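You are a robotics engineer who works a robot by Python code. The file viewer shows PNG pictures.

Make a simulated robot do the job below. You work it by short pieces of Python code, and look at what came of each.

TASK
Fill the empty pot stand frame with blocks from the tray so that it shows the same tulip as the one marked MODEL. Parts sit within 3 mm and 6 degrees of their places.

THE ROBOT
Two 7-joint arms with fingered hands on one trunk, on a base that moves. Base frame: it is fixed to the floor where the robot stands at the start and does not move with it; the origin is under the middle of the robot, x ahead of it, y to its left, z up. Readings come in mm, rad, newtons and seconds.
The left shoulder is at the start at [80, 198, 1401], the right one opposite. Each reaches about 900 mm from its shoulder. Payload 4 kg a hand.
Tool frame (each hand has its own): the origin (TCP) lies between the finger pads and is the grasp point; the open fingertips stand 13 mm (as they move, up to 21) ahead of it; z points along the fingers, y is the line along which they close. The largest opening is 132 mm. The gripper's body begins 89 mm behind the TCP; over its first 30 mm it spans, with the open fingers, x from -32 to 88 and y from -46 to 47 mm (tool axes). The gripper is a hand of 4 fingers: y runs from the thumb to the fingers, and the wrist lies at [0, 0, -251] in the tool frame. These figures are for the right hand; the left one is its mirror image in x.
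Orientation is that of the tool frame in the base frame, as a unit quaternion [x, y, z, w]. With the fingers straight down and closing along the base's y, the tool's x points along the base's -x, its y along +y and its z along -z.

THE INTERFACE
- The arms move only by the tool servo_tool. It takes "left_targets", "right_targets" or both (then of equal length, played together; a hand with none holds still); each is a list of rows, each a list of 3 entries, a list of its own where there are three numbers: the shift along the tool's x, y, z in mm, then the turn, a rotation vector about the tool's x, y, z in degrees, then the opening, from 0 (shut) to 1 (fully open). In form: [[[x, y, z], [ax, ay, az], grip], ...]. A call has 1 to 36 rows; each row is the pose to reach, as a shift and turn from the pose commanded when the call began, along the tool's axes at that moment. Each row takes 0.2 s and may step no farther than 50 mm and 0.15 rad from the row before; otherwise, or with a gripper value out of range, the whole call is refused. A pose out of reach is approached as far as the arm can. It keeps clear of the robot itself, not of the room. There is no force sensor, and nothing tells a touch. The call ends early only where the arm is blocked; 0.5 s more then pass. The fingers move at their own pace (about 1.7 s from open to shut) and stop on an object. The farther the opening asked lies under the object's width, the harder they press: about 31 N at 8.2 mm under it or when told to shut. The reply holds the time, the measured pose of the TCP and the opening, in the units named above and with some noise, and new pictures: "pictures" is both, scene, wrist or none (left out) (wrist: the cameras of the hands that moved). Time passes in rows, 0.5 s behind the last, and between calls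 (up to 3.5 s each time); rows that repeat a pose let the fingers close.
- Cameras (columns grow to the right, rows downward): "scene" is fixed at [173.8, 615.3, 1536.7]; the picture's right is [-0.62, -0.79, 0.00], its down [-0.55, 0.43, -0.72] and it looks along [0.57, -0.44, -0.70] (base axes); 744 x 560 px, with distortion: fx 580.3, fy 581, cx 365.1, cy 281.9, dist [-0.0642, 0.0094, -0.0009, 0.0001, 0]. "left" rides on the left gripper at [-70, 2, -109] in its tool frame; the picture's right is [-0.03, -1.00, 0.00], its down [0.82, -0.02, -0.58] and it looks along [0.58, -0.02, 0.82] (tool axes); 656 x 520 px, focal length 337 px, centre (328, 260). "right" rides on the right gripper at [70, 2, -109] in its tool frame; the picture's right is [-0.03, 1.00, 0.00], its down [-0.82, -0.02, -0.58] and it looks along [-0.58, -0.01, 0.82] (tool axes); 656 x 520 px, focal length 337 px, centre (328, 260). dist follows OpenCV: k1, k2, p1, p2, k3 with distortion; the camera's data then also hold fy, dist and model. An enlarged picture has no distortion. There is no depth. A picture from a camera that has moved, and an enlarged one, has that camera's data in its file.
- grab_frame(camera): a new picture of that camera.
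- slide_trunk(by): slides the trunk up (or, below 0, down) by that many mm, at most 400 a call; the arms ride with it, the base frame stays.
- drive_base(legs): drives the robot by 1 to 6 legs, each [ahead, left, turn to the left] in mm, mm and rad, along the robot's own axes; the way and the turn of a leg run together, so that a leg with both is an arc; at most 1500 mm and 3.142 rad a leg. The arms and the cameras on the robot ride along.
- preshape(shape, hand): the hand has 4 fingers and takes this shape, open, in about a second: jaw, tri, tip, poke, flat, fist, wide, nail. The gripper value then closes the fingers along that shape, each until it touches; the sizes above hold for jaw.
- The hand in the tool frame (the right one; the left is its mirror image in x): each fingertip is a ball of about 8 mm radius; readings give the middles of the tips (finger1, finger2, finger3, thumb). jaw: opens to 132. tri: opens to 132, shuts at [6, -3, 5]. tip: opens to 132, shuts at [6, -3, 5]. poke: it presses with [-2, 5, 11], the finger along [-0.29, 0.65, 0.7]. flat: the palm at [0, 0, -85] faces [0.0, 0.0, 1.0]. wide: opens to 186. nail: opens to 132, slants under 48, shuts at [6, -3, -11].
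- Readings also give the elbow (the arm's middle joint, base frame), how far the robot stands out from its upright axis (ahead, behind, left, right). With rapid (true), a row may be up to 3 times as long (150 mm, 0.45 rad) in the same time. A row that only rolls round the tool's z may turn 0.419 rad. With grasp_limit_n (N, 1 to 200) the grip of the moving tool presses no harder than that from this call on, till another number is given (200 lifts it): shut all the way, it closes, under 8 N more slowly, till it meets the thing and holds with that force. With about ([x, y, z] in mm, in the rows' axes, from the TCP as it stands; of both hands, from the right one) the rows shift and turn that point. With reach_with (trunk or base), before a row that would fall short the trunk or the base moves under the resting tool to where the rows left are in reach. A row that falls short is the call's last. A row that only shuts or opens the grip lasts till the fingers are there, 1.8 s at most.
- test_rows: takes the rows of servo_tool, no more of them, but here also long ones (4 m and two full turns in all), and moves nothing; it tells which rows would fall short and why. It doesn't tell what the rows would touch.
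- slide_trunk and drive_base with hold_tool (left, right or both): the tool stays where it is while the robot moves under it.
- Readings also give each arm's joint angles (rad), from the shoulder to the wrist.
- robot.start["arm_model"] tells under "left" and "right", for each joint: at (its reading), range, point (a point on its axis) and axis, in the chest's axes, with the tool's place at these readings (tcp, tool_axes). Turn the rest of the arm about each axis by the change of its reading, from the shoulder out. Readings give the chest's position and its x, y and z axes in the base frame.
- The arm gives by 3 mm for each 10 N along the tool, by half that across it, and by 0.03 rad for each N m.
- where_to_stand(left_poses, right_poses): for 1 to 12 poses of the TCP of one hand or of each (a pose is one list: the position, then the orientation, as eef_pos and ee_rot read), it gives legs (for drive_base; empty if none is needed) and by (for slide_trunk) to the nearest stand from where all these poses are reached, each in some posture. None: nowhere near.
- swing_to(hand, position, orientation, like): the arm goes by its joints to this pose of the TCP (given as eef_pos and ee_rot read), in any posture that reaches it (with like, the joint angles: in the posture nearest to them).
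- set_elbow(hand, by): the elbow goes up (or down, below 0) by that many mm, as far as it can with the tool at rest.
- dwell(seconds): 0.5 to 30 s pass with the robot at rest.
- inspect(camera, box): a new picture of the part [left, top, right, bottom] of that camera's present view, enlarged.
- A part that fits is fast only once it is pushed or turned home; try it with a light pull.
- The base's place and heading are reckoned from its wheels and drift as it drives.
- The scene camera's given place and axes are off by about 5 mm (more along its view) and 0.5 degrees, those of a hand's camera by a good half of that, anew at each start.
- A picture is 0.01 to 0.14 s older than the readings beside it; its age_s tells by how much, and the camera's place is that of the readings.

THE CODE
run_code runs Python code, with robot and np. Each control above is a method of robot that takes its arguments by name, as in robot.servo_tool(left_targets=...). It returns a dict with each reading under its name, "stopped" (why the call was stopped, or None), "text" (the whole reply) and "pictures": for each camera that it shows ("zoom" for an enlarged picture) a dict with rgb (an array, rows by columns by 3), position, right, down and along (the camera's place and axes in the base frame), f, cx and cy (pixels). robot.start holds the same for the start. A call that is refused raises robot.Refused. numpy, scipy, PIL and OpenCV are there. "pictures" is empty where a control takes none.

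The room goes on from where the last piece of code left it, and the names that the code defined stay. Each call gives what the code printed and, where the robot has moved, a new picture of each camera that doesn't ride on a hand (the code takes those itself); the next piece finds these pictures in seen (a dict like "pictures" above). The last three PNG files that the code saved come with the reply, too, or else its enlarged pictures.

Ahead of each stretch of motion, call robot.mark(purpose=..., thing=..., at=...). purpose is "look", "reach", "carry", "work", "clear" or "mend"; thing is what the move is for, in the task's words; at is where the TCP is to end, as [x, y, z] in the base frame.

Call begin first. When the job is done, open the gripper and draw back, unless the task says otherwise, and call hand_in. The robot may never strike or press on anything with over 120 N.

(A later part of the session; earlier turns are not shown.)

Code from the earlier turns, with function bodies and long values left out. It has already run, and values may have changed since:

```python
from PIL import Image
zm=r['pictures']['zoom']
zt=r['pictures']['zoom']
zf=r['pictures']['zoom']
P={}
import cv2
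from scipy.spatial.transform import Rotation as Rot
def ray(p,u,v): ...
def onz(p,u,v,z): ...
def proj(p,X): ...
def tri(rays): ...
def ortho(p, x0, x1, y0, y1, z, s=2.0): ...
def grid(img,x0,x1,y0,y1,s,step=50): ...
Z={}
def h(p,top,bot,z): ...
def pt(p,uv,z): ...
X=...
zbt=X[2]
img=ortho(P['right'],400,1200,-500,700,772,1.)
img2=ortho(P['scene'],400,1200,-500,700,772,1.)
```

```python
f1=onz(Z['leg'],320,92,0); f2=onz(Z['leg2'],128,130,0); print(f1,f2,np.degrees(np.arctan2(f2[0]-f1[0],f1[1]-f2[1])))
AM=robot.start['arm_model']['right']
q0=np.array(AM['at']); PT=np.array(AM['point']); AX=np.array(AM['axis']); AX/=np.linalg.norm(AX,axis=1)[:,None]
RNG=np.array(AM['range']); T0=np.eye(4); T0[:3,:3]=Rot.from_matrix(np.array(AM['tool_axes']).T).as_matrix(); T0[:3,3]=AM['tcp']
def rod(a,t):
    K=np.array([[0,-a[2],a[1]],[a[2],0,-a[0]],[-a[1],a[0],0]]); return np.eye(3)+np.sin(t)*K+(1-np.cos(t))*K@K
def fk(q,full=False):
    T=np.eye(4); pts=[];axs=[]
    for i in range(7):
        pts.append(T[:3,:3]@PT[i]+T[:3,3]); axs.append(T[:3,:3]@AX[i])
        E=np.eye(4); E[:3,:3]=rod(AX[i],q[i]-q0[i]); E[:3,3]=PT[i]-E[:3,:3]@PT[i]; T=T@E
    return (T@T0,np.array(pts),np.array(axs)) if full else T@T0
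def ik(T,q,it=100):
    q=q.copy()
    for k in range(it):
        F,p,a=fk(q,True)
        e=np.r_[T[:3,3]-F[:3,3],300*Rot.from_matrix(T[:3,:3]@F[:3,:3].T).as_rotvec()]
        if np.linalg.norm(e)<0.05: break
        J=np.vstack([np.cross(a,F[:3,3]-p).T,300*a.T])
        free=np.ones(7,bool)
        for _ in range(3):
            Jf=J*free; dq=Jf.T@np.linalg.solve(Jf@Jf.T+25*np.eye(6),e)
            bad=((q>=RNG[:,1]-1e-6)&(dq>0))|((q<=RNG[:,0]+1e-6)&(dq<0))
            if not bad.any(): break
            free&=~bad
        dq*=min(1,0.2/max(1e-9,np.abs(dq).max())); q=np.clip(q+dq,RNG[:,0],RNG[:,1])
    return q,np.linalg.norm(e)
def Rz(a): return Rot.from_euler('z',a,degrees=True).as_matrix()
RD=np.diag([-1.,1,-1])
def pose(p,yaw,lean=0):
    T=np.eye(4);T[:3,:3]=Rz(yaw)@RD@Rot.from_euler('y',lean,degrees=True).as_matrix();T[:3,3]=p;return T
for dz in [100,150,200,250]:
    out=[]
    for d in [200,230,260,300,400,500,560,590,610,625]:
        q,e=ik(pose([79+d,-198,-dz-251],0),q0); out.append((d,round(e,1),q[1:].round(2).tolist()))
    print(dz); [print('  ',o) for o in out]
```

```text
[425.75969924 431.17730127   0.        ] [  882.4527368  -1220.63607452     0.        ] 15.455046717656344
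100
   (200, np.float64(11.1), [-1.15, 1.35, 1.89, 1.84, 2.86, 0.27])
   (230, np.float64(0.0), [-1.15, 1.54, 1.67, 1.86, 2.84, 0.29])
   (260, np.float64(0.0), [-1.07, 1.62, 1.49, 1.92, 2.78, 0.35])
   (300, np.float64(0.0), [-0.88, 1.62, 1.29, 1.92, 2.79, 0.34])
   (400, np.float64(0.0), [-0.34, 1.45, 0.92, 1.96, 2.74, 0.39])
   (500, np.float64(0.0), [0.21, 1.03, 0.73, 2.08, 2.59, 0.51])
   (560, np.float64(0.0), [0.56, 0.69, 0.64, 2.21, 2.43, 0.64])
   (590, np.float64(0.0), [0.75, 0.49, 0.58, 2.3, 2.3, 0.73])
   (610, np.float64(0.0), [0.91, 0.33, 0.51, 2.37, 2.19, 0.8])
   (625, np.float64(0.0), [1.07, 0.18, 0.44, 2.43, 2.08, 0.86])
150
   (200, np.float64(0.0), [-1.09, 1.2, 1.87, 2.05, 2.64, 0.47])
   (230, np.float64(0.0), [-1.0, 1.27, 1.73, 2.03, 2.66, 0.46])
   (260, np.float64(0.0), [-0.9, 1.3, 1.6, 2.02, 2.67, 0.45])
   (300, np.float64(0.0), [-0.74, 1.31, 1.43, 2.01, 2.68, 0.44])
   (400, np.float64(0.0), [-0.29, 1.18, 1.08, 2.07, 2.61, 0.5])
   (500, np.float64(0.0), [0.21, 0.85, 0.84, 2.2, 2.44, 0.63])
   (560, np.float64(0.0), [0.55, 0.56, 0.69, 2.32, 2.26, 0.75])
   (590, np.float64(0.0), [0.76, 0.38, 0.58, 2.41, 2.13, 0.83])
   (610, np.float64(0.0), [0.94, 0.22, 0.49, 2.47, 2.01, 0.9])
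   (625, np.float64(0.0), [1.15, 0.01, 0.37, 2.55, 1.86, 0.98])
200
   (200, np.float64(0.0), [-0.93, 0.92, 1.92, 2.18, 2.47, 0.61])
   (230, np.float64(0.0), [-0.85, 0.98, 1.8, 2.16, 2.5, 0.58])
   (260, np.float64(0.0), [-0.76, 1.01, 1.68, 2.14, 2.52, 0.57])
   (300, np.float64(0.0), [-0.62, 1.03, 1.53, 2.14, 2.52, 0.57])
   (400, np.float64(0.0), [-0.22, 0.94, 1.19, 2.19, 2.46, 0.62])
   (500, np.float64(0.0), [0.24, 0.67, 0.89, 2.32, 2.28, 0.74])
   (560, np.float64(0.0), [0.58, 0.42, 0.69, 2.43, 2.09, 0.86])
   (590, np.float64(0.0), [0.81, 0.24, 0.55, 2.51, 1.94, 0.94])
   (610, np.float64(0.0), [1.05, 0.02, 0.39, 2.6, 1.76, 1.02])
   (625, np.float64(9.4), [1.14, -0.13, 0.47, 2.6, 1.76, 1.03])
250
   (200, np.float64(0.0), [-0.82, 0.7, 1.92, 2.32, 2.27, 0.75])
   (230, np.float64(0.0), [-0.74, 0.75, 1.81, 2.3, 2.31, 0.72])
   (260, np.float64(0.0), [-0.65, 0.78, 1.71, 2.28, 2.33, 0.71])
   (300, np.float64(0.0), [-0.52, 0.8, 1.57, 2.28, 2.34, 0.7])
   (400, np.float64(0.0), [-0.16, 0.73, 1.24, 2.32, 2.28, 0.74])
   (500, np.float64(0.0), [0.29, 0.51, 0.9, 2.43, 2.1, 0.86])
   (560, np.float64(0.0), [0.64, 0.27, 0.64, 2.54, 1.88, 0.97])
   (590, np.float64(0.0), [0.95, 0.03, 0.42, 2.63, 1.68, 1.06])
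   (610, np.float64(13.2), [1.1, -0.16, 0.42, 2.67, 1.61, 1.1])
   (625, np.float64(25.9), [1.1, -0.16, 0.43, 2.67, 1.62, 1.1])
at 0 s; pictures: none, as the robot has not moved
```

```python
from scipy.optimize import least_squares
S=34.7/2
# templates in block frame; paint polygon (ccw). diag: painted corner at (+,+); stripe: along +x edge
TPL={'full':np.array([[S,S],[-S,S],[-S,-S],[S,-S]]),
     'diag':np.array([[S,S],[-S,S],[S,-S]]),
     'stripe':np.array([[S,S],[S-9.0,S],[S-9.0,-S],[S,-S]])}
def score(rgb,col):
    r,g,b=[rgb[...,i].astype(np.float32) for i in range(3)]
    s=r+g+b+15
    if col=='R': return (r-g)/s-0.2
    if col=='G': return (g-r)/s-0.08
    if col=='B': return (b-r)/s-0.1
def onz_many(p,uv,z):
    uv=np.asarray(uv,float)
    if 'dist' in p:
        K=np.array([[p['f'],0,p['cx']],[0,p['fy'],p['cy']],[0,0,1.]])
        xy=cv2.undistortPoints(uv[:,None],K,np.array(p['dist']))[:,0]
    else: xy=(uv-[p['cx'],p['cy']])/p['f']
    d=xy[:,:1]*p['right']+xy[:,1:]*p['down']+p['along']
    return p['position']+d*((z-p['position'][2])/d[:,2:])
def polydist(Pn,poly):
    ds=[]
    for i in range(len(poly)):
        a,b=poly[i],poly[(i+1)%len(poly)]; t=(b-a)/np.linalg.norm(b-a); n=np.array([t[1],-t[0]])
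        ds.append((Pn-a)@n)
    return np.max(ds,0)
def fit_contour(X,kind,c0=None):
    best=None; poly=TPL[kind]
    for a0 in np.arange(0,90 if kind=='full' else 360,30):
        c=X.mean(0)-Rz(a0)[:2,:2]@poly.mean(0)
        f=lambda v: polydist((X-v[:2])@Rz(v[2])[:2,:2],poly)
        s=least_squares(f,np.r_[c,a0],loss='soft_l1',f_scale=0.5)
        if best is None or s.cost<best.cost: best=s
    return best.x,np.sqrt(np.mean(best.fun**2))
def detect(p,z,cols='RGB',amin=150):
    out=[]
    for col in cols:
        m=(cv2.GaussianBlur(score(p['rgb'],col),(3,3),0)>0).astype(np.uint8)
        for c in cv2.findContours(m,cv2.RETR_EXTERNAL,cv2.CHAIN_APPROX_NONE)[0]:
            if len(c)<20: continue
            X=onz_many(p,c[:,0],z)[:,:2]; A=cv2.contourArea(X.astype(np.float32))
            if A<amin or A>1500: continue
            kind='full' if A>880 else 'diag' if A>430 else 'stripe'
            v,e=fit_contour(X[::max(1,len(X)//80)],kind); out.append(dict(col=col,kind=kind,x=v[0],y=v[1],a=(v[2]+180)%360-180,e=e,A=A))
    return out
B0=[b for b in detect(zt,798) if b['e']<1.2 and 600<b['x']<1120 and -340<b['y']<180]
TH=15.4; U=Rz(TH)[:2,0]; V=Rz(TH)[:2,1]
for i,b in enumerate(B0): print(i,b['col'],b['kind'],*[round(b[k],1) for k in 'xyaeA'],'uv',round(U@[b['x'],b['y']]),round(V@[b['x'],b['y']]))
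print('model')
for b in detect(zm,800,'RG'): print(b['col'],b['kind'],*[round(b[k],1) for k in 'xyaeA'],'uv',round(U@[b['x'],b['y']]),round(V@[b['x'],b['y']]))
print([ (onz(zf,*q,790)[:2]@np.c_[U,V]).round(1) for q in [(333,131),(522,254),(224,237),(416,373)]], U@f1[:2])
```

```text
0 R diag 707.7 83.8 -67.5 0.5 548.4 uv 705 -107
1 R full 779.5 83.2 91.0 0.3 1181.5 uv 774 -127
2 R diag 732.0 -113.3 57.6 0.6 538.1 uv 676 -304
3 R diag 849.5 0.9 -61.2 0.4 584.9 uv 819 -225
4 R full 768.4 -184.9 5.1 0.5 1148.8 uv 692 -382
5 R diag 957.5 49.5 -103.6 0.6 552.7 uv 936 -207
6 R diag 882.9 -51.7 -51.9 0.7 529.6 uv 837 -284
7 R stripe 760.6 -252.0 13.8 0.4 289.6 uv 666 -445
8 R full 783.9 -299.7 22.2 0.7 1129.2 uv 676 -497
9 R diag 1019.0 -47.7 66.6 0.7 537.9 uv 970 -317
10 R full 916.5 -281.9 99.9 0.6 1142.5 uv 809 -515
11 R full 1029.8 -194.9 24.9 0.6 1151.8 uv 941 -461
12 R full 1022.6 -251.7 24.2 0.7 1123.8 uv 919 -514
13 G diag 652.3 28.1 -30.8 1.2 477.9 uv 636 -146
14 G stripe 707.2 -52.4 39.6 1.0 233.1 uv 668 -238
15 G diag 965.1 138.4 67.0 1.0 496.5 uv 967 -123
16 G stripe 805.2 -60.6 -78.5 0.9 247.1 uv 760 -272
17 G full 828.9 -113.1 66.1 1.1 1064.8 uv 769 -329
18 G full 972.8 -202.1 39.3 1.0 1087.3 uv 884 -453
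19 B diag 774.1 -9.8 -79.9 0.8 518.9 uv 744 -215
20 B full 906.6 103.7 13.0 0.7 1121.3 uv 902 -141
21 B diag 855.0 -304.2 -171.1 1.1 477.9 uv 744 -520
model
R diag 783.9 353.8 -72.2 0.8 676.9 uv 850 133
R full 822.2 365.6 17.6 0.8 1301.4 uv 890 134
R full 795.7 315.2 17.5 0.5 1264.5 uv 851 93
R full 860.7 377.8 17.4 0.8 1303.0 uv 930 136
R diag 807.3 277.0 107.4 0.2 600.6 uv 852 53
R full 834.5 327.5 17.2 0.8 1304.8 uv 892 94
R diag 898.4 389.5 -162.5 0.3 624.6 uv 970 137
R full 872.8 339.5 17.7 0.8 1301.9 uv 932 96
R diag 846.8 289.3 17.4 0.4 634.5 uv 893 54
R diag 884.1 301.2 107.6 0.2 610.5 uv 932 56
R full 911.3 351.6 17.3 0.8 1307.0 uv 972 97
R diag 924.1 313.6 17.6 0.5 655.0 uv 974 57
R stripe 1026.3 388.2 72.4 2.0 169.7 uv 1093 102
R diag 1094.4 451.3 -158.9 3.5 716.4 uv 1175 144
G diag 759.4 430.2 -72.1 0.3 620.9 uv 846 213
G diag 770.8 392.1 107.5 0.2 584.7 uv 847 173
G full 797.9 442.5 17.5 0.5 1257.0 uv 887 215
G full 836.1 454.6 17.6 0.5 1249.8 uv 927 216
G stripe 834.4 411.7 -163.5 0.4 336.8 uv 914 175
G stripe 847.7 416.3 -162.2 0.2 315.9 uv 928 176
G diag 874.0 466.2 -162.3 0.2 605.5 uv 966 217
G diag 886.4 428.7 17.8 0.2 585.6 uv 968 178
[array([722.8, 147.5]), array([602.1, 149.1]), array([724.6, 228. ]), array([604.3, 229.5])] 524.9747394238557
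at 0 s; pictures: none, as the robot has not moved
```

```python
phi=50; hd=TH+phi
bxy=215*U-174*V; print(bxy,hd)
sh=bxy+Rz(hd)[:2,:2]@[79,-198]; print('shoulder',sh,sh@U,sh@V)
pts={'far':(993,-443),'r12':(919,-514),'r9':(970,-317),'g15':(967,-123),'g13':(636,-146),'r8':(676,-497),'cFL':(743,249),'cNL':(584,250),'cNR':(582,129)}
for n,(u,v) in pts.items():
    d=u*U+v*V-sh; print(n,round(np.linalg.norm(d)),round(np.degrees(np.arctan2(d[1],d[0]))-hd))
def pl(T): return list(T[:3,3])+list(Rot.from_matrix(T[:3,:3]).as_quat())
r=robot.where_to_stand(right_poses=[pl(pose([*(u*U+v*V),800],TH+(90 if n[0]=='c' else 20))) for n,(u,v) in pts.items()])
print(r['text'])
```

```text
[ 253.48727635 -110.65803508] 65.4
shoulder [ 466.40220853 -121.25197933] 417.4570209027942 -240.75443571153554
far 610 -69
r12 571 -79
r9 558 -58
g15 562 -38
g13 238 -27
r8 364 -95
cFL 588 6
cNL 518 21
cNR 405 16
legs: None
by: None
at 0 s; pictures: scene
```

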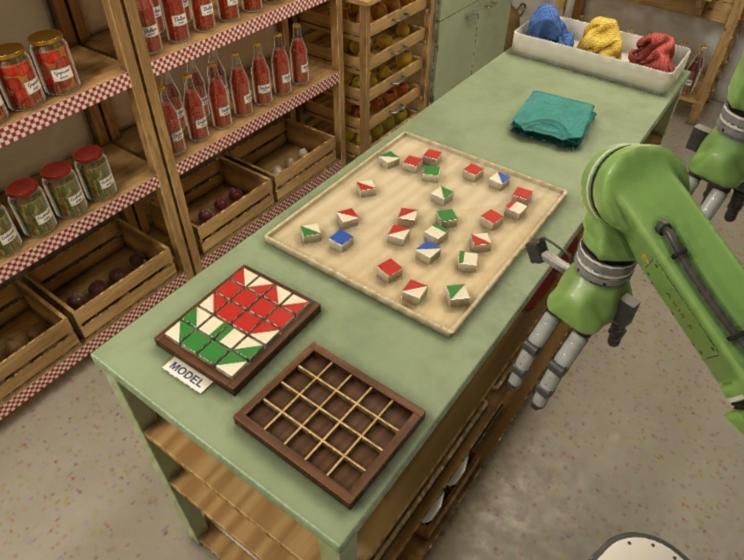

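```python
def Tof(r,h='right'):
    T=np.eye(4);T[:3,:3]=Rot.from_quat(r[h+'_ee_rot']).as_matrix();T[:3,3]=r[h+'_eef_pos'];return T
def row(Tc,T,g):
    D=np.linalg.inv(Tc)@T
    return [D[:3,3].tolist(),np.degrees(Rot.from_matrix(D[:3,:3]).as_rotvec()).tolist(),float(g)]
Tc=Tof(robot.start)
W=np.eye(4);W[:3,:3]=Rz(hd);W[:2,3]=bxy;W[2,3]=-195
for n,(u,v) in pts.items():
  for dz,yw in ([(0,0),(0,90),(40,180)] if n[0]=='c' else [(0,0),(60,0)]):
    T=np.linalg.inv(W)@pose([*(u*U+v*V),800+dz],TH+yw)
    r=robot.test_rows(right_targets=[row(Tc,T,1)])
    print(n,dz,yw,r['text'])
```

```text
far 0 0 right hand would fall short: row 1 (row 1: the arm would meet the robot's body; short by 549.0 mm and 0.733 rad; another posture of the arm reaches the last pose; with reach_with the robot looks for a place from which the rows are in reach)
right fingertips at the last pose, as now bent (base frame): [[337.0, -708.0, 991.0], [360.0, -736.0, 991.0], [247.0, -831.0, 991.0], [224.0, -803.0, 991.0]]
far 60 0 right hand would fall short: row 1 (row 1: the arm would meet the robot's body; short by 547.0 mm and 0.733 rad; another posture of the arm reaches the last pose; with reach_with the robot looks for a place from which the rows are in reach)
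right fingertips at the last pose, as now bent (base frame): [[337.0, -708.0, 1051.0], [360.0, -736.0, 1051.0], [247.0, -831.0, 1051.0], [224.0, -803.0, 1051.0]]
r12 0 0 right hand would fall short: row 1 (row 1: the arm would meet the robot's body; short by 557.0 mm and 0.733 rad; another posture of the arm reaches the last pose; with reach_with the robot looks for a place from which the rows are in reach)
right fingertips at the last pose, as now bent (base frame): [[235.0, -697.0, 991.0], [258.0, -725.0, 991.0], [145.0, -820.0, 991.0], [122.0, -792.0, 991.0]]
r12 60 0 right hand would fall short: row 1 (row 1: the arm would meet the robot's body; short by 556.0 mm and 0.733 rad; another posture of the arm reaches the last pose; with reach_with the robot looks for a place from which the rows are in reach)
right fingertips at the last pose, as now bent (base frame): [[235.0, -697.0, 1051.0], [258.0, -725.0, 1051.0], [145.0, -820.0, 1051.0], [122.0, -792.0, 1051.0]]
r9 0 0 right hand would fall short: row 1 (row 1: the arm would meet the robot's body; short by 445.0 mm and 0.698 rad; another posture of the arm reaches the last pose; with reach_with the robot looks for a place from which the rows are in reach)
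right fingertips at the last pose, as now bent (base frame): [[419.0, -610.0, 991.0], [442.0, -637.0, 991.0], [329.0, -732.0, 991.0], [306.0, -705.0, 991.0]]
r9 60 0 right hand would fall short: row 1 (row 1: the arm would meet the robot's body; short by 443.0 mm and 0.698 rad; another posture of the arm reaches the last pose; with reach_with the robot looks for a place from which the rows are in reach)
right fingertips at the last pose, as now bent (base frame): [[419.0, -610.0, 1051.0], [442.0, -637.0, 1051.0], [329.0, -732.0, 1051.0], [306.0, -705.0, 1051.0]]
g15 0 0 every row is in reach
right fingertips at the last pose, as now bent (base frame): [[566.0, -483.0, 991.0], [589.0, -510.0, 991.0], [475.0, -605.0, 991.0], [452.0, -578.0, 991.0]]
g15 60 0 right hand would fall short: row 1 (row 1: the arm would meet the robot's body; short by 326.0 mm and 0.628 rad; another posture of the arm reaches the last pose; with reach_with the robot looks for a place from which the rows are in reach)
right fingertips at the last pose, as now bent (base frame): [[566.0, -483.0, 1051.0], [589.0, -510.0, 1051.0], [475.0, -605.0, 1051.0], [452.0, -578.0, 1051.0]]
g13 0 0 right hand would fall short: row 1 (row 1: the arm would meet the robot's body; short by 93.0 mm and 0.401 rad; no clear posture reaches the last pose from here; it does with the base 0.0 mm ahead and 100.0 to the left; it does with the tool turned by [-0.017, -0.262, 0.0] rad about the base axes; with reach_with the robot looks for a place from which the rows are in reach)
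right fingertips at the last pose, as now bent (base frame): [[335.0, -244.0, 991.0], [358.0, -271.0, 991.0], [245.0, -367.0, 991.0], [222.0, -339.0, 991.0]]
g13 60 0 right hand would fall short: row 1 (row 1: the arm would meet the robot's body; short by 91.0 mm and 0.419 rad; no clear posture reaches the last pose from here; it does with the base -71.0 mm ahead and 71.0 to the left; it does with the tool turned by [0.332, -0.401, 0.0] rad about the base axes; with reach_with the robot looks for a place from which the rows are in reach)
right fingertips at the last pose, as now bent (base frame): [[335.0, -244.0, 1051.0], [358.0, -271.0, 1051.0], [245.0, -367.0, 1051.0], [222.0, -339.0, 1051.0]]
r8 0 0 right hand would fall short: row 1 (row 1: the arm would meet the robot's body; short by 429.0 mm and 0.681 rad; another posture of the arm reaches the last pose; with reach_with the robot looks for a place from which the rows are in reach)
right fingertips at the last pose, as now bent (base frame): [[92.0, -500.0, 991.0], [115.0, -528.0, 991.0], [2.0, -623.0, 991.0], [-21.0, -595.0, 991.0]]
r8 60 0 right hand would fall short: row 1 (row 1: joint 2, 6 at its end (1 is at the shoulder); short by 432.0 mm and 0.681 rad; another posture of the arm reaches the last pose; with reach_with the robot looks for a place from which the rows are in reach)
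right fingertips at the last pose, as now bent (base frame): [[92.0, -500.0, 1051.0], [115.0, -528.0, 1051.0], [2.0, -623.0, 1051.0], [-21.0, -595.0, 1051.0]]
cFL 0 0 every row is in reach
right fingertips at the last pose, as now bent (base frame): [[707.0, -72.0, 991.0], [730.0, -99.0, 991.0], [616.0, -195.0, 991.0], [593.0, -167.0, 991.0]]
cFL 0 90 every row is in reach
right fingertips at the last pose, as now bent (base frame): [[600.0, -88.0, 991.0], [628.0, -65.0, 991.0], [723.0, -178.0, 991.0], [695.0, -202.0, 991.0]]
cFL 40 180 every row is in reach
right fingertips at the last pose, as now bent (base frame): [[616.0, -195.0, 1031.0], [593.0, -167.0, 1031.0], [707.0, -72.0, 1031.0], [730.0, -99.0, 1031.0]]
cNL 0 0 every row is in reach
right fingertips at the last pose, as now bent (base frame): [[605.0, 51.0, 991.0], [628.0, 23.0, 991.0], [515.0, -72.0, 991.0], [492.0, -45.0, 991.0]]
cNL 0 90 every row is in reach
right fingertips at the last pose, as now bent (base frame): [[499.0, 34.0, 991.0], [526.0, 58.0, 991.0], [621.0, -56.0, 991.0], [594.0, -79.0, 991.0]]
cNL 40 180 every row is in reach
right fingertips at the last pose, as now bent (base frame): [[515.0, -72.0, 1031.0], [492.0, -45.0, 1031.0], [605.0, 51.0, 1031.0], [628.0, 23.0, 1031.0]]
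cNR 0 0 every row is in reach
right fingertips at the last pose, as now bent (base frame): [[511.0, -26.0, 991.0], [534.0, -53.0, 991.0], [421.0, -148.0, 991.0], [398.0, -121.0, 991.0]]
cNR 0 90 every row is in reach
right fingertips at the last pose, as now bent (base frame): [[405.0, -42.0, 991.0], [432.0, -19.0, 991.0], [527.0, -132.0, 991.0], [500.0, -155.0, 991.0]]
cNR 40 180 every row is in reach
right fingertips at the last pose, as now bent (base frame): [[421.0, -148.0, 1031.0], [398.0, -121.0, 1031.0], [511.0, -26.0, 1031.0], [534.0, -53.0, 1031.0]]
at 0 s; pictures: scene
```

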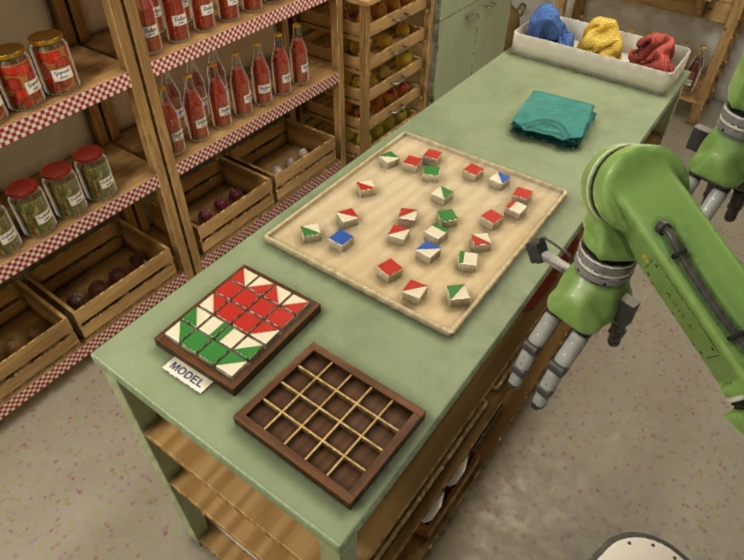

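```python
import re
SH=np.array([80.,-198.])
def polar(az,d,z,yawrel=35): return pose([*(SH+d*np.array([np.cos(np.radians(az)),np.sin(np.radians(az))])),z],az+yawrel)
for dz in [100,150,220,300]:
    z=1401-dz-251; o=[]
    for az in [20,0,-15,-30,-45,-60,-75,-90,-100]:
        pre=[polar(14,450,z,0)]+[polar(a,450,z) for a in np.linspace(14,az,5)[1:]]
        ds=list(range(440,170,-10))
        r=robot.test_rows(right_targets=[row(Tc,T,1) for T in pre+[polar(az,d,z) for d in ds]])
        m=re.search(r'\(row (\d+): ([^;]*);',r['text'])
        o.append((az,(ds[int(m[1])-6]+10 if int(m[1])>5 else 'pre'),m[2][-12:]) if m else (az,'all'))
    print(dz,o)
for dz in [100,150,220]:
    z=1401-dz-251; az=-65
    pre=[polar(14,450,z,0)]+[polar(a,450,z) for a in np.linspace(14,az,5)[1:]]
    ds=list(range(560,660,5))
    r=robot.test_rows(right_targets=[row(Tc,T,1) for T in pre+[polar(az,d,z) for d in ds]])
    m=re.search(r'\(row (\d+): ([^;]*);',r['text']); print(dz,ds[int(m[1])-6]-5,m[2])
```

```text
100 [(20, 230, 'he shoulder)'), (0, 230, 'he shoulder)'), (-15, 340, "robot's body"), (-30, 330, "robot's body"), (-45, 340, "robot's body"), (-60, 230, 'he shoulder)'), (-75, 230, 'he shoulder)'), (-90, 230, 'he shoulder)'), (-100, 230, 'he shoulder)')]
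150 [(20, 'all'), (0, 'all'), (-15, 330, "robot's body"), (-30, 330, "robot's body"), (-45, 330, "robot's body"), (-60, 'all'), (-75, 'all'), (-90, 'all'), (-100, 'all')]
220 [(20, 'all'), (0, 'all'), (-15, 300, "robot's body"), (-30, 290, "robot's body"), (-45, 300, "robot's body"), (-60, 'all'), (-75, 'all'), (-90, 'all'), (-100, 'all')]
300 [(20, 'all'), (0, 'all'), (-15, 250, "robot's body"), (-30, 250, "robot's body"), (-45, 260, "robot's body"), (-60, 'all'), (-75, 'all'), (-90, 'all'), (-100, 'all')]
100 640 the arm is stretched
150 630 the arm is stretched
220 610 the arm is stretched
at 0 s; pictures: scene
```

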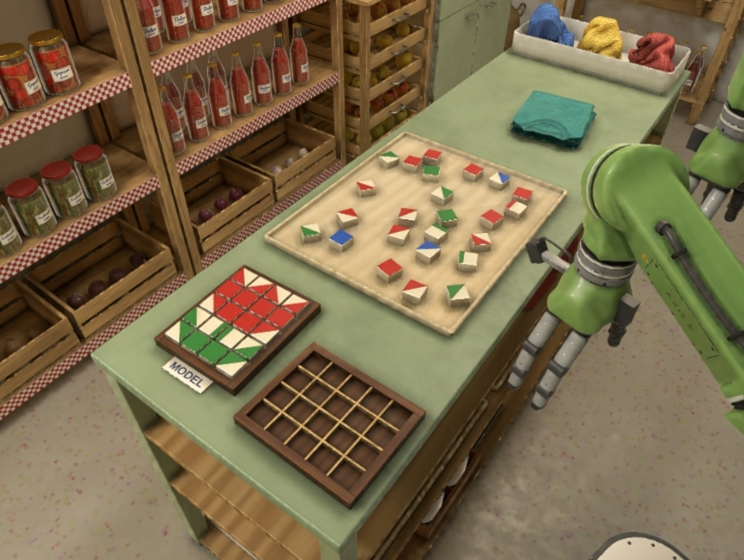

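```python
for dz in [120,170,260,300,350]:
    z=1401-dz-251; o=[]
    for az in [-4,-8,-12,-20,-27,-35,-42,-49,-53,-57]:
        pre=[polar(14,450,z,0)]+[polar(a,450,z) for a in np.linspace(14,az,5)[1:]]
        ds=list(range(380,170,-8))
        r=robot.test_rows(right_targets=[row(Tc,T,1) for T in pre+[polar(az,d,z) for d in ds]])
        m=re.search(r'\(row (\d+): ([^;]*);',r['text'])
        o.append((az,(ds[int(m[1])-6]+8 if int(m[1])>5 else 'pre')) if m else (az,'all'))
    print(dz,o)
```

```text
120 [(-4, 180), (-8, 340), (-12, 332), (-20, 332), (-27, 324), (-35, 332), (-42, 340), (-49, 324), (-53, 300), (-57, 260)]
170 [(-4, 'all'), (-8, 332), (-12, 324), (-20, 316), (-27, 316), (-35, 316), (-42, 324), (-49, 308), (-53, 284), (-57, 244)]
260 [(-4, 'all'), (-8, 276), (-12, 276), (-20, 260), (-27, 252), (-35, 268), (-42, 284), (-49, 244), (-53, 188), (-57, 'all')]
300 [(-4, 'all'), (-8, 260), (-12, 252), (-20, 236), (-27, 228), (-35, 252), (-42, 244), (-49, 204), (-53, 204), (-57, 'all')]
350 [(-4, 'all'), (-8, 204), (-12, 196), (-20, 220), (-27, 204), (-35, 196), (-42, 228), (-49, 180), (-53, 'all'), (-57, 'all')]
at 0 s; pictures: scene
```

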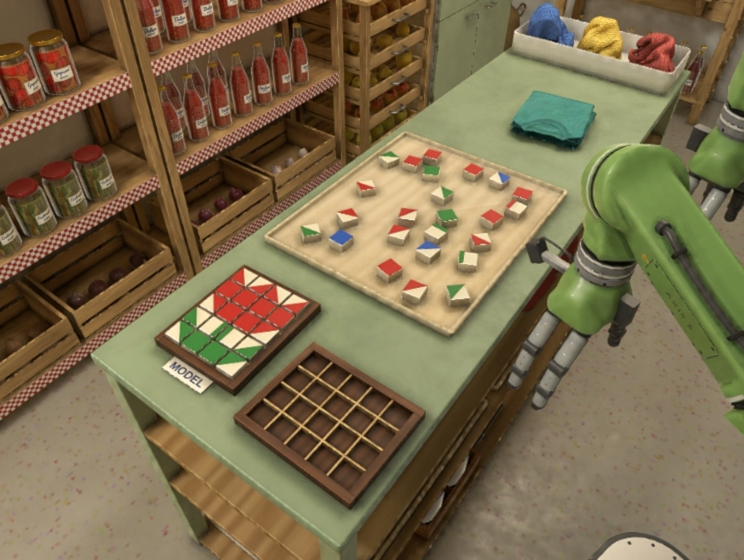

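```python
bxy=208*U-174*V
x0,y0,h0=robot.start['robot x, y, heading']
th=np.radians(hd)-h0
d=Rz(-np.degrees(h0))[:2,:2]@(bxy-[x0,y0])
al=Rz(-np.degrees(th/2))[:2,:2]@d/(np.sin(th/2)/(th/2))
at=bxy+Rz(hd)[:2,:2]@[369,-124]
print(bxy,al,th)
robot.mark(purpose='reach',thing='blocks in the tray',at=[float(at[0]),float(at[1]),1047.])
r=robot.drive_base(legs=[[float(al[0]),float(al[1]),float(th)]])
print(r['text'])
r=robot.preshape(shape='tip',hand='right')
print(r['text'])
R1=r
p=robot.grab_frame(camera='right')['pictures']['right']; P['r1']=p
Image.fromarray(p['rgb']).save('r1.png')
```

```text
[ 246.73860852 -112.5169279 ] [ 157.40829534 -239.76298023] 1.1434453308042916
time: 3.4
left_eef_pos: [262.5, 278.4, 985.1]
left_ee_rot: [-0.542, 0.841, -0.001, 0.0]
left_width: 131.9
left_shape: jaw
left_fingertips: [[-17.9, 73.6, 5.0], [17.8, 74.3, 4.4], [17.3, -73.7, 4.9], [-18.2, -75.3, 5.0]]
left_joint angles: [-0.168, -0.792, 1.251, 1.522, 2.061, 2.62, -2.484]
left_elbow: [98.4, 33.8, 1150.6]
right_eef_pos: [515.9, 173.3, 1048.9]
right_ee_rot: [-0.542, 0.841, -0.001, 0.0]
right_width: 131.7
right_shape: jaw
right_fingertips: [[18.8, 74.6, 5.2], [-16.8, 73.5, 5.8], [-18.0, -74.8, 5.5], [18.1, -74.6, 6.0]]
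right_joint angles: [-0.248, -0.864, 1.581, 1.34, 1.852, 2.855, 0.529]
right_elbow: [464.8, -108.9, 1190.7]
trunk travel left (down, up): [-810.0, 30.0]
robot x, y, heading: [252.6, -111.1, 1.146]
stands out: [452.0, 275.0, 279.0, 294.0]
chest position: [251.1, -109.1, 1400.7]
chest axes: [[0.4136, 0.9104, 0.0], [-0.9104, 0.4136, -0.0007], [-0.0006, 0.0003, 1.0]]
time: 4.3
left_eef_pos: [262.7, 279.4, 984.6]
left_ee_rot: [-0.542, 0.841, -0.001, -0.001]
left_width: 131.9
left_shape: jaw
left_fingertips: [[-17.9, 73.6, 5.0], [17.8, 74.3, 4.4], [17.3, -73.7, 4.9], [-18.2, -75.3, 5.0]]
left_joint angles: [-0.168, -0.792, 1.251, 1.524, 2.061, 2.62, -2.484]
left_elbow: [98.4, 33.8, 1150.6]
right_eef_pos: [518.4, 173.0, 1048.3]
right_ee_rot: [-0.542, 0.841, 0.0, -0.001]
right_width: 131.7
right_shape: tip
right_fingertips: [[18.8, 74.6, 5.2], [-16.8, 73.5, 5.8], [-18.0, -74.8, 5.5], [18.1, -74.6, 6.0]]
right_joint angles: [-0.248, -0.864, 1.581, 1.34, 1.852, 2.855, 0.529]
right_elbow: [464.8, -108.9, 1190.7]
trunk travel left (down, up): [-810.0, 30.0]
robot x, y, heading: [252.6, -111.1, 1.146]
stands out: [453.0, 275.0, 279.0, 295.0]
chest position: [252.3, -109.1, 1400.9]
chest axes: [[0.4138, 0.9104, -0.0009], [-0.9104, 0.4138, 0.0], [0.0003, 0.0008, 1.0]]
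at 4 s; pictures: scene, r1.png
```

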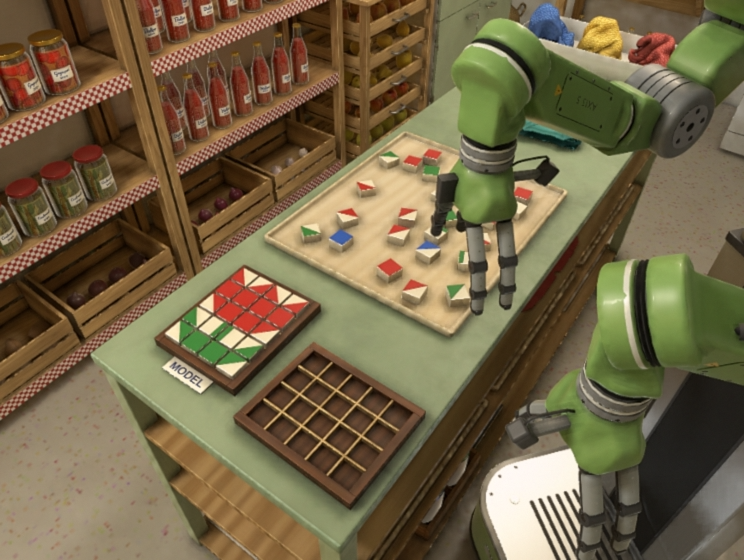

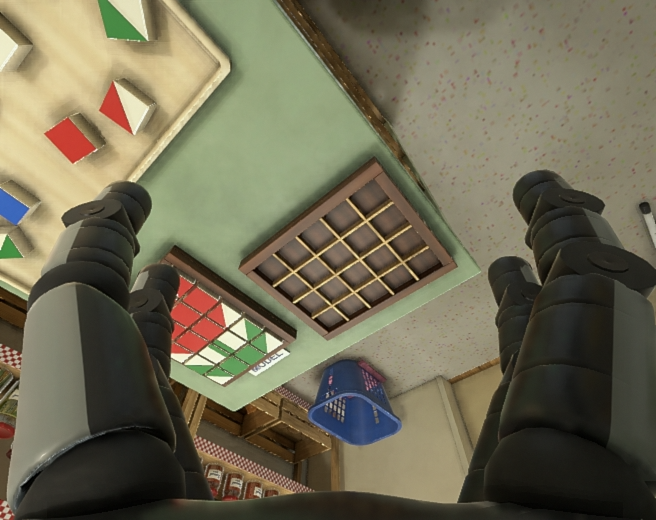

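```python
for i in range(4):
    r=robot.grab_frame(camera='right'); print(list(r.keys()) if i==0 else '', r['pictures']['right']['position'], r['pictures']['right']['along'])
print(R1['right_eef_pos'],R1['right_ee_rot'],R1['right_joint angles'])
Z['rf']=robot.inspect(camera='right', box=[225,145,475,345])['pictures']['zoom']
Image.fromarray(Z['rf']['rgb']).resize((1312,1040),Image.BICUBIC).save('rf.png')
Z['rm']=robot.inspect(camera='right', box=[140,235,320,395])['pictures']['zoom']
Image.fromarray(Z['rm']['rgb']).save('rm.png')
```

```text
['stopped', 'text', 'taken', 'pictures'] [ 488.4  112.1 1156.3] [ 0.2537  0.5169 -0.8177]
 [ 488.4  112.1 1156.3] [ 0.2537  0.5169 -0.8177]
 [ 488.4  112.1 1156.3] [ 0.2537  0.5169 -0.8177]
 [ 488.4  112.1 1156.3] [ 0.2537  0.5169 -0.8177]
[518.4, 173.0, 1048.3] [-0.542, 0.841, 0.0, -0.001] [-0.248, -0.864, 1.581, 1.34, 1.852, 2.855, 0.529]
at 4 s; pictures: rf.png, rm.png
```

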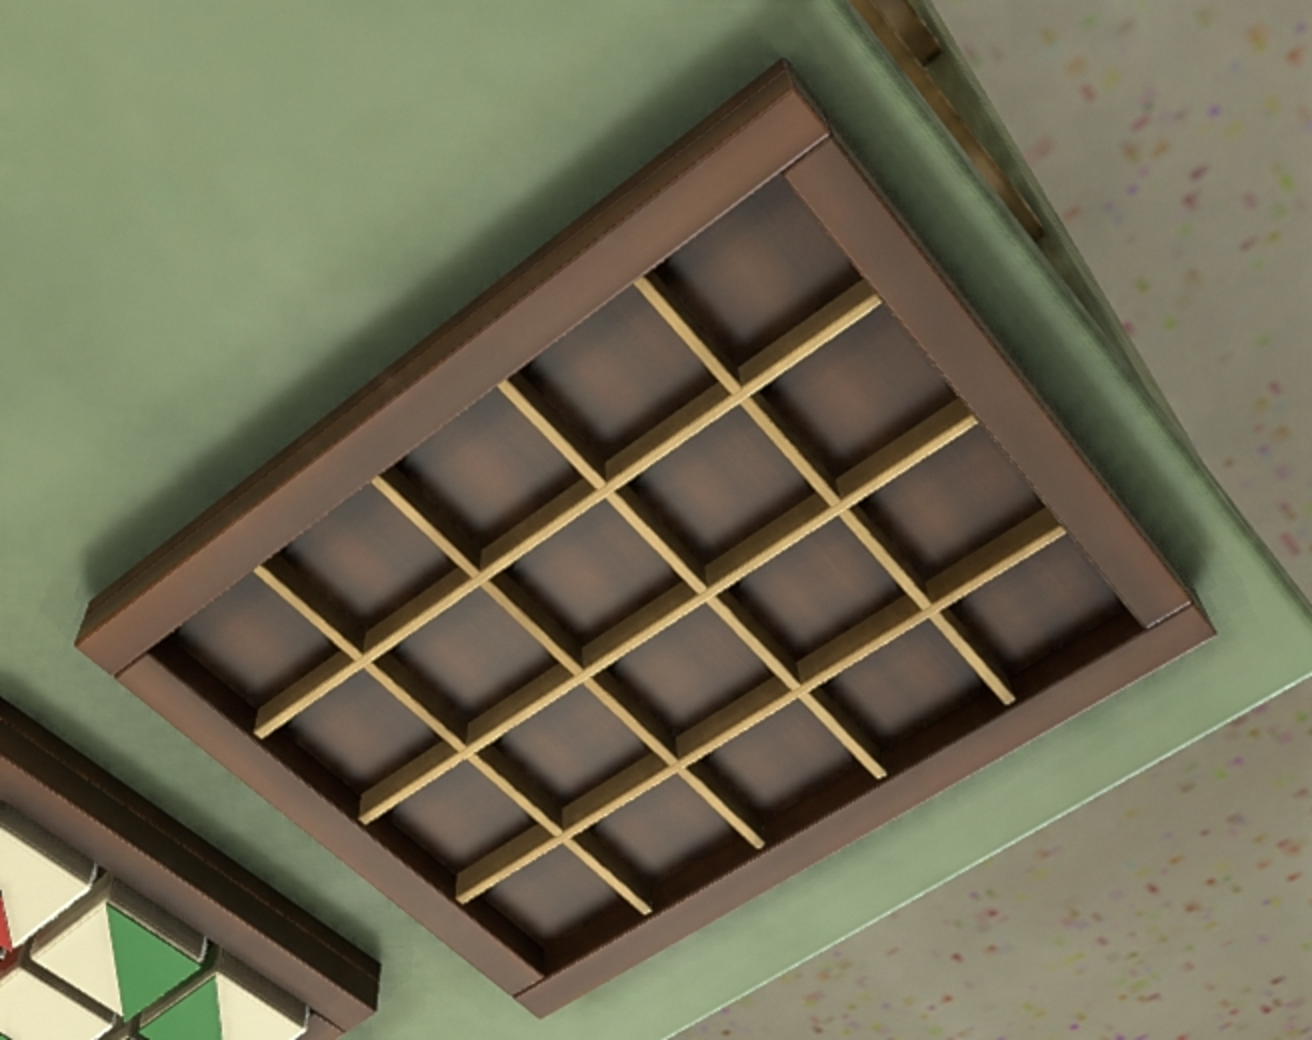

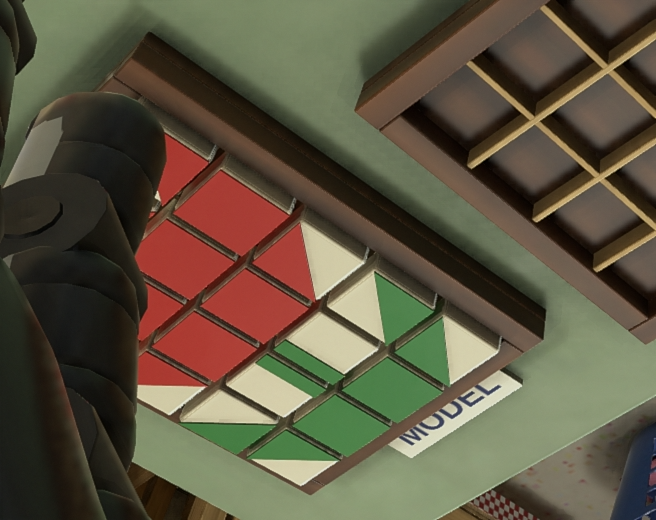

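```python
from scipy.ndimage import map_coordinates, gaussian_filter1d
def camT(p):
    T=np.eye(4); T[:3,:3]=Rot.from_matrix(np.c_[p['right'],p['down'],p['along']]).as_matrix(); T[:3,3]=p['position']; return T
def mk(v):
    T=np.eye(4); T[:3,:3]=Rot.from_rotvec(np.radians(v[3:6])).as_matrix(); T[:3,3]=v[:3]; return T
def unmk(T): return np.r_[T[:3,3],np.degrees(Rot.from_matrix(T[:3,:3]).as_rotvec())]
inv=np.linalg.inv
def ap(T,X): return np.asarray(X,float)@T[:3,:3].T+T[:3,3]
def pj(p,Xc): return np.stack([Xc[...,0]/Xc[...,2]*p['f']+p['cx'],Xc[...,1]/Xc[...,2]*p['f']+p['cy']],-1)
def samp(p,uv):
    if 'f32' not in p: p['f32']=p['rgb'].astype(np.float32)
    sh=uv.shape[:-1]; m=uv.reshape(-1,2).astype(np.float32); n=len(m); pad=(-n)%1000
    m=np.vstack([m,np.zeros((pad,2),np.float32)]).reshape(-1,1000,2)
    return cv2.remap(p['f32'],m[...,0],m[...,1],cv2.INTER_LINEAR,borderMode=cv2.BORDER_REPLICATE).reshape(-1,3)[:n].reshape(*sh,3)
def is_rib(c): return (c[...,0]>120)&(c[...,0]-c[...,2]>45)&(c[...,1]>0.72*c[...,0])&(c[...,1]<0.93*c[...,0])&(c[...,2]<0.66*c[...,0])
def is_brown(c): return (c[...,0]>1.12*c[...,1])&(c[...,0]<1.9*c[...,1]+8)&(c[...,1]<125)
def is_table(c): return (c[...,1]>c[...,0]*1.02)&(c[...,1]>c[...,2]*1.12)&(c[...,0]>0.72*c[...,1])&(c[...,1]>50)
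def is_red(c): return (c[...,0]>2.0*c[...,1])&(c[...,0]>60)
def is_green(c): return (c[...,1]>1.35*c[...,0])&(c[...,1]>40)
def is_cream(c): return (c[...,0]>120)&(c[...,1]>0.86*c[...,0])&(c[...,2]>0.6*c[...,0])&(c[...,1]<1.05*c[...,0])
lum=lambda c:c@np.array([.3,.6,.1],np.float32)
FEAT={ # feature falls from inside to outside; tests on inside / outside colour
 'rib':(lambda c:lum(c), is_rib, lambda c:lum(c)<105, 25),
 'rim':(lambda c:c[...,0]-c[...,1], is_brown, is_table, 10),
 'R':(lambda c:c[...,0]-c[...,1], is_red, lambda c:~is_red(c), 25),
 'G':(lambda c:c[...,1]-c[...,0], is_green, lambda c:~is_green(c), 12),
 'C':(lambda c:lum(c), is_cream, lambda c:c[...,0]>-1, 12)}
def measure(p,Tco,X,Tn,N,kind,rng):
    """X points, Tn tangents, N outward directions (object frame); returns measured pixel, normal, ok"""
    Xc=ap(Tco,X); uv=pj(p,Xc); t=pj(p,ap(Tco,X+Tn*.1))-uv; t/=np.linalg.norm(t,axis=1)[:,None]+1e-12
    n=np.c_[t[:,1],-t[:,0]]; n*=np.sign(((pj(p,ap(Tco,X+N*.1))-uv)*n).sum(1))[:,None]
    ppm=p['f']/np.median(Xc[:,2]); k=max(2.5,0.7*ppm); Rr=max(2.5,rng*ppm)
    s=np.arange(-np.ceil(Rr+k+1),np.ceil(Rr+k+1)+.01,.5)
    G=uv[:,None,None]+s[None,:,None,None]*n[:,None,None]+np.array([-2,-1,0,1,2.])[None,None,:,None]*t[:,None,None]
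    C=samp(p,G).mean(2); f,tin,tout,thr=FEAT[kind]
    F=f(C); g=-gaussian_filter1d(F,2.0,axis=1,order=1); kk=int(round(2*k))
    good=np.roll(tin(C),kk,1)&np.roll(tout(C),-kk,1)&((np.roll(F,kk,1)-np.roll(F,-kk,1))>thr)&(np.abs(s)<=Rr)
    good&=(g>=np.roll(g,1,1))&(g>np.roll(g,-1,1))
    i=np.argmax(np.where(good,g,-1),1); a=np.arange(len(i)); i=np.clip(i,1,len(s)-2)
    den=g[a,i-1]-2*g[a,i]+g[a,i+1]; off=s[i]+.25*(g[a,i-1]-g[a,i+1])/np.where(np.abs(den)<1e-9,-1,den)
    H,Wd=p['rgb'].shape[:2]
    ok=good[a,i]&(uv[:,0]>6)&(uv[:,0]<Wd-7)&(uv[:,1]>6)&(uv[:,1]<H-7)&(Xc[:,2]>20)
    return uv+off[:,None]*n,n,ok
GD=dict(p=40.,w=3.,ox=113.,oy=93.,zr=1.5,zb=-17.5)
def frame_pts(g,cam):
    """cam: camera place in the frame's axes. Origin: middle, at the ribs' top."""
    X=[];Tn=[];N=[];K=[]
    for ax,cs,ls in [(0,[-1.5,-.5,.5,1.5],[-1.5,-.5,.5,1.5]),(1,[-1,0,1],[-2,-1,0,1,2])]:
        for c in cs:
            sg=1 if c*40>cam[ax] else -1
            for l in ls:
                for d in (-12,-6,0,6,12):
                    x=np.zeros(3);x[ax]=c*g['p']+sg*g['w']/2;x[1-ax]=l*g['p']+d
                    X.append(x);Tn.append(np.eye(3)[1-ax]);N.append(np.eye(3)[ax]*sg);K.append('rib')
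    for ax,o,L in [(0,g['ox'],88),(1,g['oy'],108)]:
        for sg in (-1,1):
            near=sg*cam[ax]>(113,93)[ax]
            for d in np.arange(-L,L+1,4.):
                x=np.zeros(3);x[ax]=sg*o;x[1-ax]=d;x[2]=g['zb'] if near else g['zr']
                X.append(x);Tn.append(np.eye(3)[1-ax]);N.append(np.eye(3)[ax]*sg);K.append('rim')
    return np.array(X),np.array(Tn),np.array(N),np.array(K)
def collect(ps,Tco,X,Tn,N,K,rng,mask=None):
    obs=[]
    for p in ps:
        for k in np.unique(K):
            idx=np.where((K==k)&(True if mask is None else mask))[0]
            if not len(idx): continue
            m,n,ok=measure(p,Tco,X[idx],Tn[idx],N[idx],k,rng)
            if ok.any(): obs.append((p,idx[ok],m[ok],n[ok]))
    return obs
def resid(obs,Tco,X):
    o=[]
    for p,idx,m,n in obs:
        Xc=ap(Tco,X[idx]); o.append(((pj(p,Xc)-m)*n).sum(1)*Xc[:,2]/p['f'])
    return np.concatenate(o)
def draw(p,obs,Tco,X,name,sc=2):
    im=cv2.resize(p['rgb'],None,fx=sc,fy=sc,interpolation=cv2.INTER_CUBIC)
    for u in pj(p,ap(Tco,X)):
        if np.abs(u).max()<5000: cv2.circle(im,tuple(int(round(a)) for a in (u+.5)*sc-.5),1,(0,0,255),-1)
    for q,idx,m,n in obs:
        if q is p:
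            for u in m: cv2.circle(im,tuple(int(round(a)) for a in (u+.5)*sc-.5),2,(0,255,255),1)
    if name: Image.fromarray(im).save(name)
    return im
def pnp(p,obj,uv):
    K=np.array([[p['f'],0,p['cx']],[0,p['f'],p['cy']],[0,0,1.]])
    ok,rv,tv=cv2.solvePnP(np.array(obj,float),np.array(uv,float),K,None,flags=cv2.SOLVEPNP_IPPE)
    return mk(np.r_[tv[:,0],np.degrees(rv[:,0])])
o4=[[60,-40,0],[-60,-40,0],[60,40,0],[-60,40,0]]
Ta=pnp(Z['rf'],o4,np.array([(363,660),(740,394),(565,836),(930,609)])/2-.25)
Tb=pnp(zf,o4,[(333,131),(522,254),(224,237),(416,373)])
keys=['w','ox','oy','zr','zb']; g=dict(GD)
for rng in (4,2,1,.6):
    cams=[inv(T)[:3,3] for T in (Ta,Tb)]
    obs=[collect([p],T,*frame_pts(g,c),rng) for p,T,c in zip((Z['rf'],zf),(Ta,Tb),cams)]
    def f(v):
        gg=dict(g,**dict(zip(keys,v[12:])))
        return np.r_[resid(obs[0],Ta@mk(v[:6]),frame_pts(gg,cams[0])[0]),resid(obs[1],Tb@mk(v[6:12]),frame_pts(gg,cams[1])[0]),(v[12:]-[GD[k] for k in keys])*.05]
    s=least_squares(f,np.r_[np.zeros(12),[g[k] for k in keys]],loss='soft_l1',f_scale=.2)
    Ta=Ta@mk(s.x[:6]);Tb=Tb@mk(s.x[6:12]);g.update(zip(keys,s.x[12:])); print(len(s.fun),np.std(s.fun).round(3),s.x[12:].round(2))
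print(unmk(camT(Z['rf'])@Ta).round(2),unmk(camT(zf)@Tb).round(2))
draw(Z['rf'],obs[0],Ta,frame_pts(g,cams[0])[0],'a.png');_=draw(zf,obs[1],Tb,frame_pts(g,cams[1])[0],'b.png')
```

```text
623 0.058 [  1.77 111.97  91.88   0.67 -18.82]
623 0.055 [  1.79 111.95  91.85   0.72 -18.87]
623 0.055 [  1.79 111.95  91.85   0.72 -18.88]
623 0.055 [  1.79 111.95  91.85   0.71 -18.87]
[ 5.8170e+02  3.6042e+02  7.9881e+02 -1.9000e-01  2.2000e-01  1.4190e+01] [ 5.8927e+02  3.5825e+02  7.9206e+02  5.0000e-02 -1.6000e-01  1.4640e+01]
at 4 s; pictures: a.png, b.png
```

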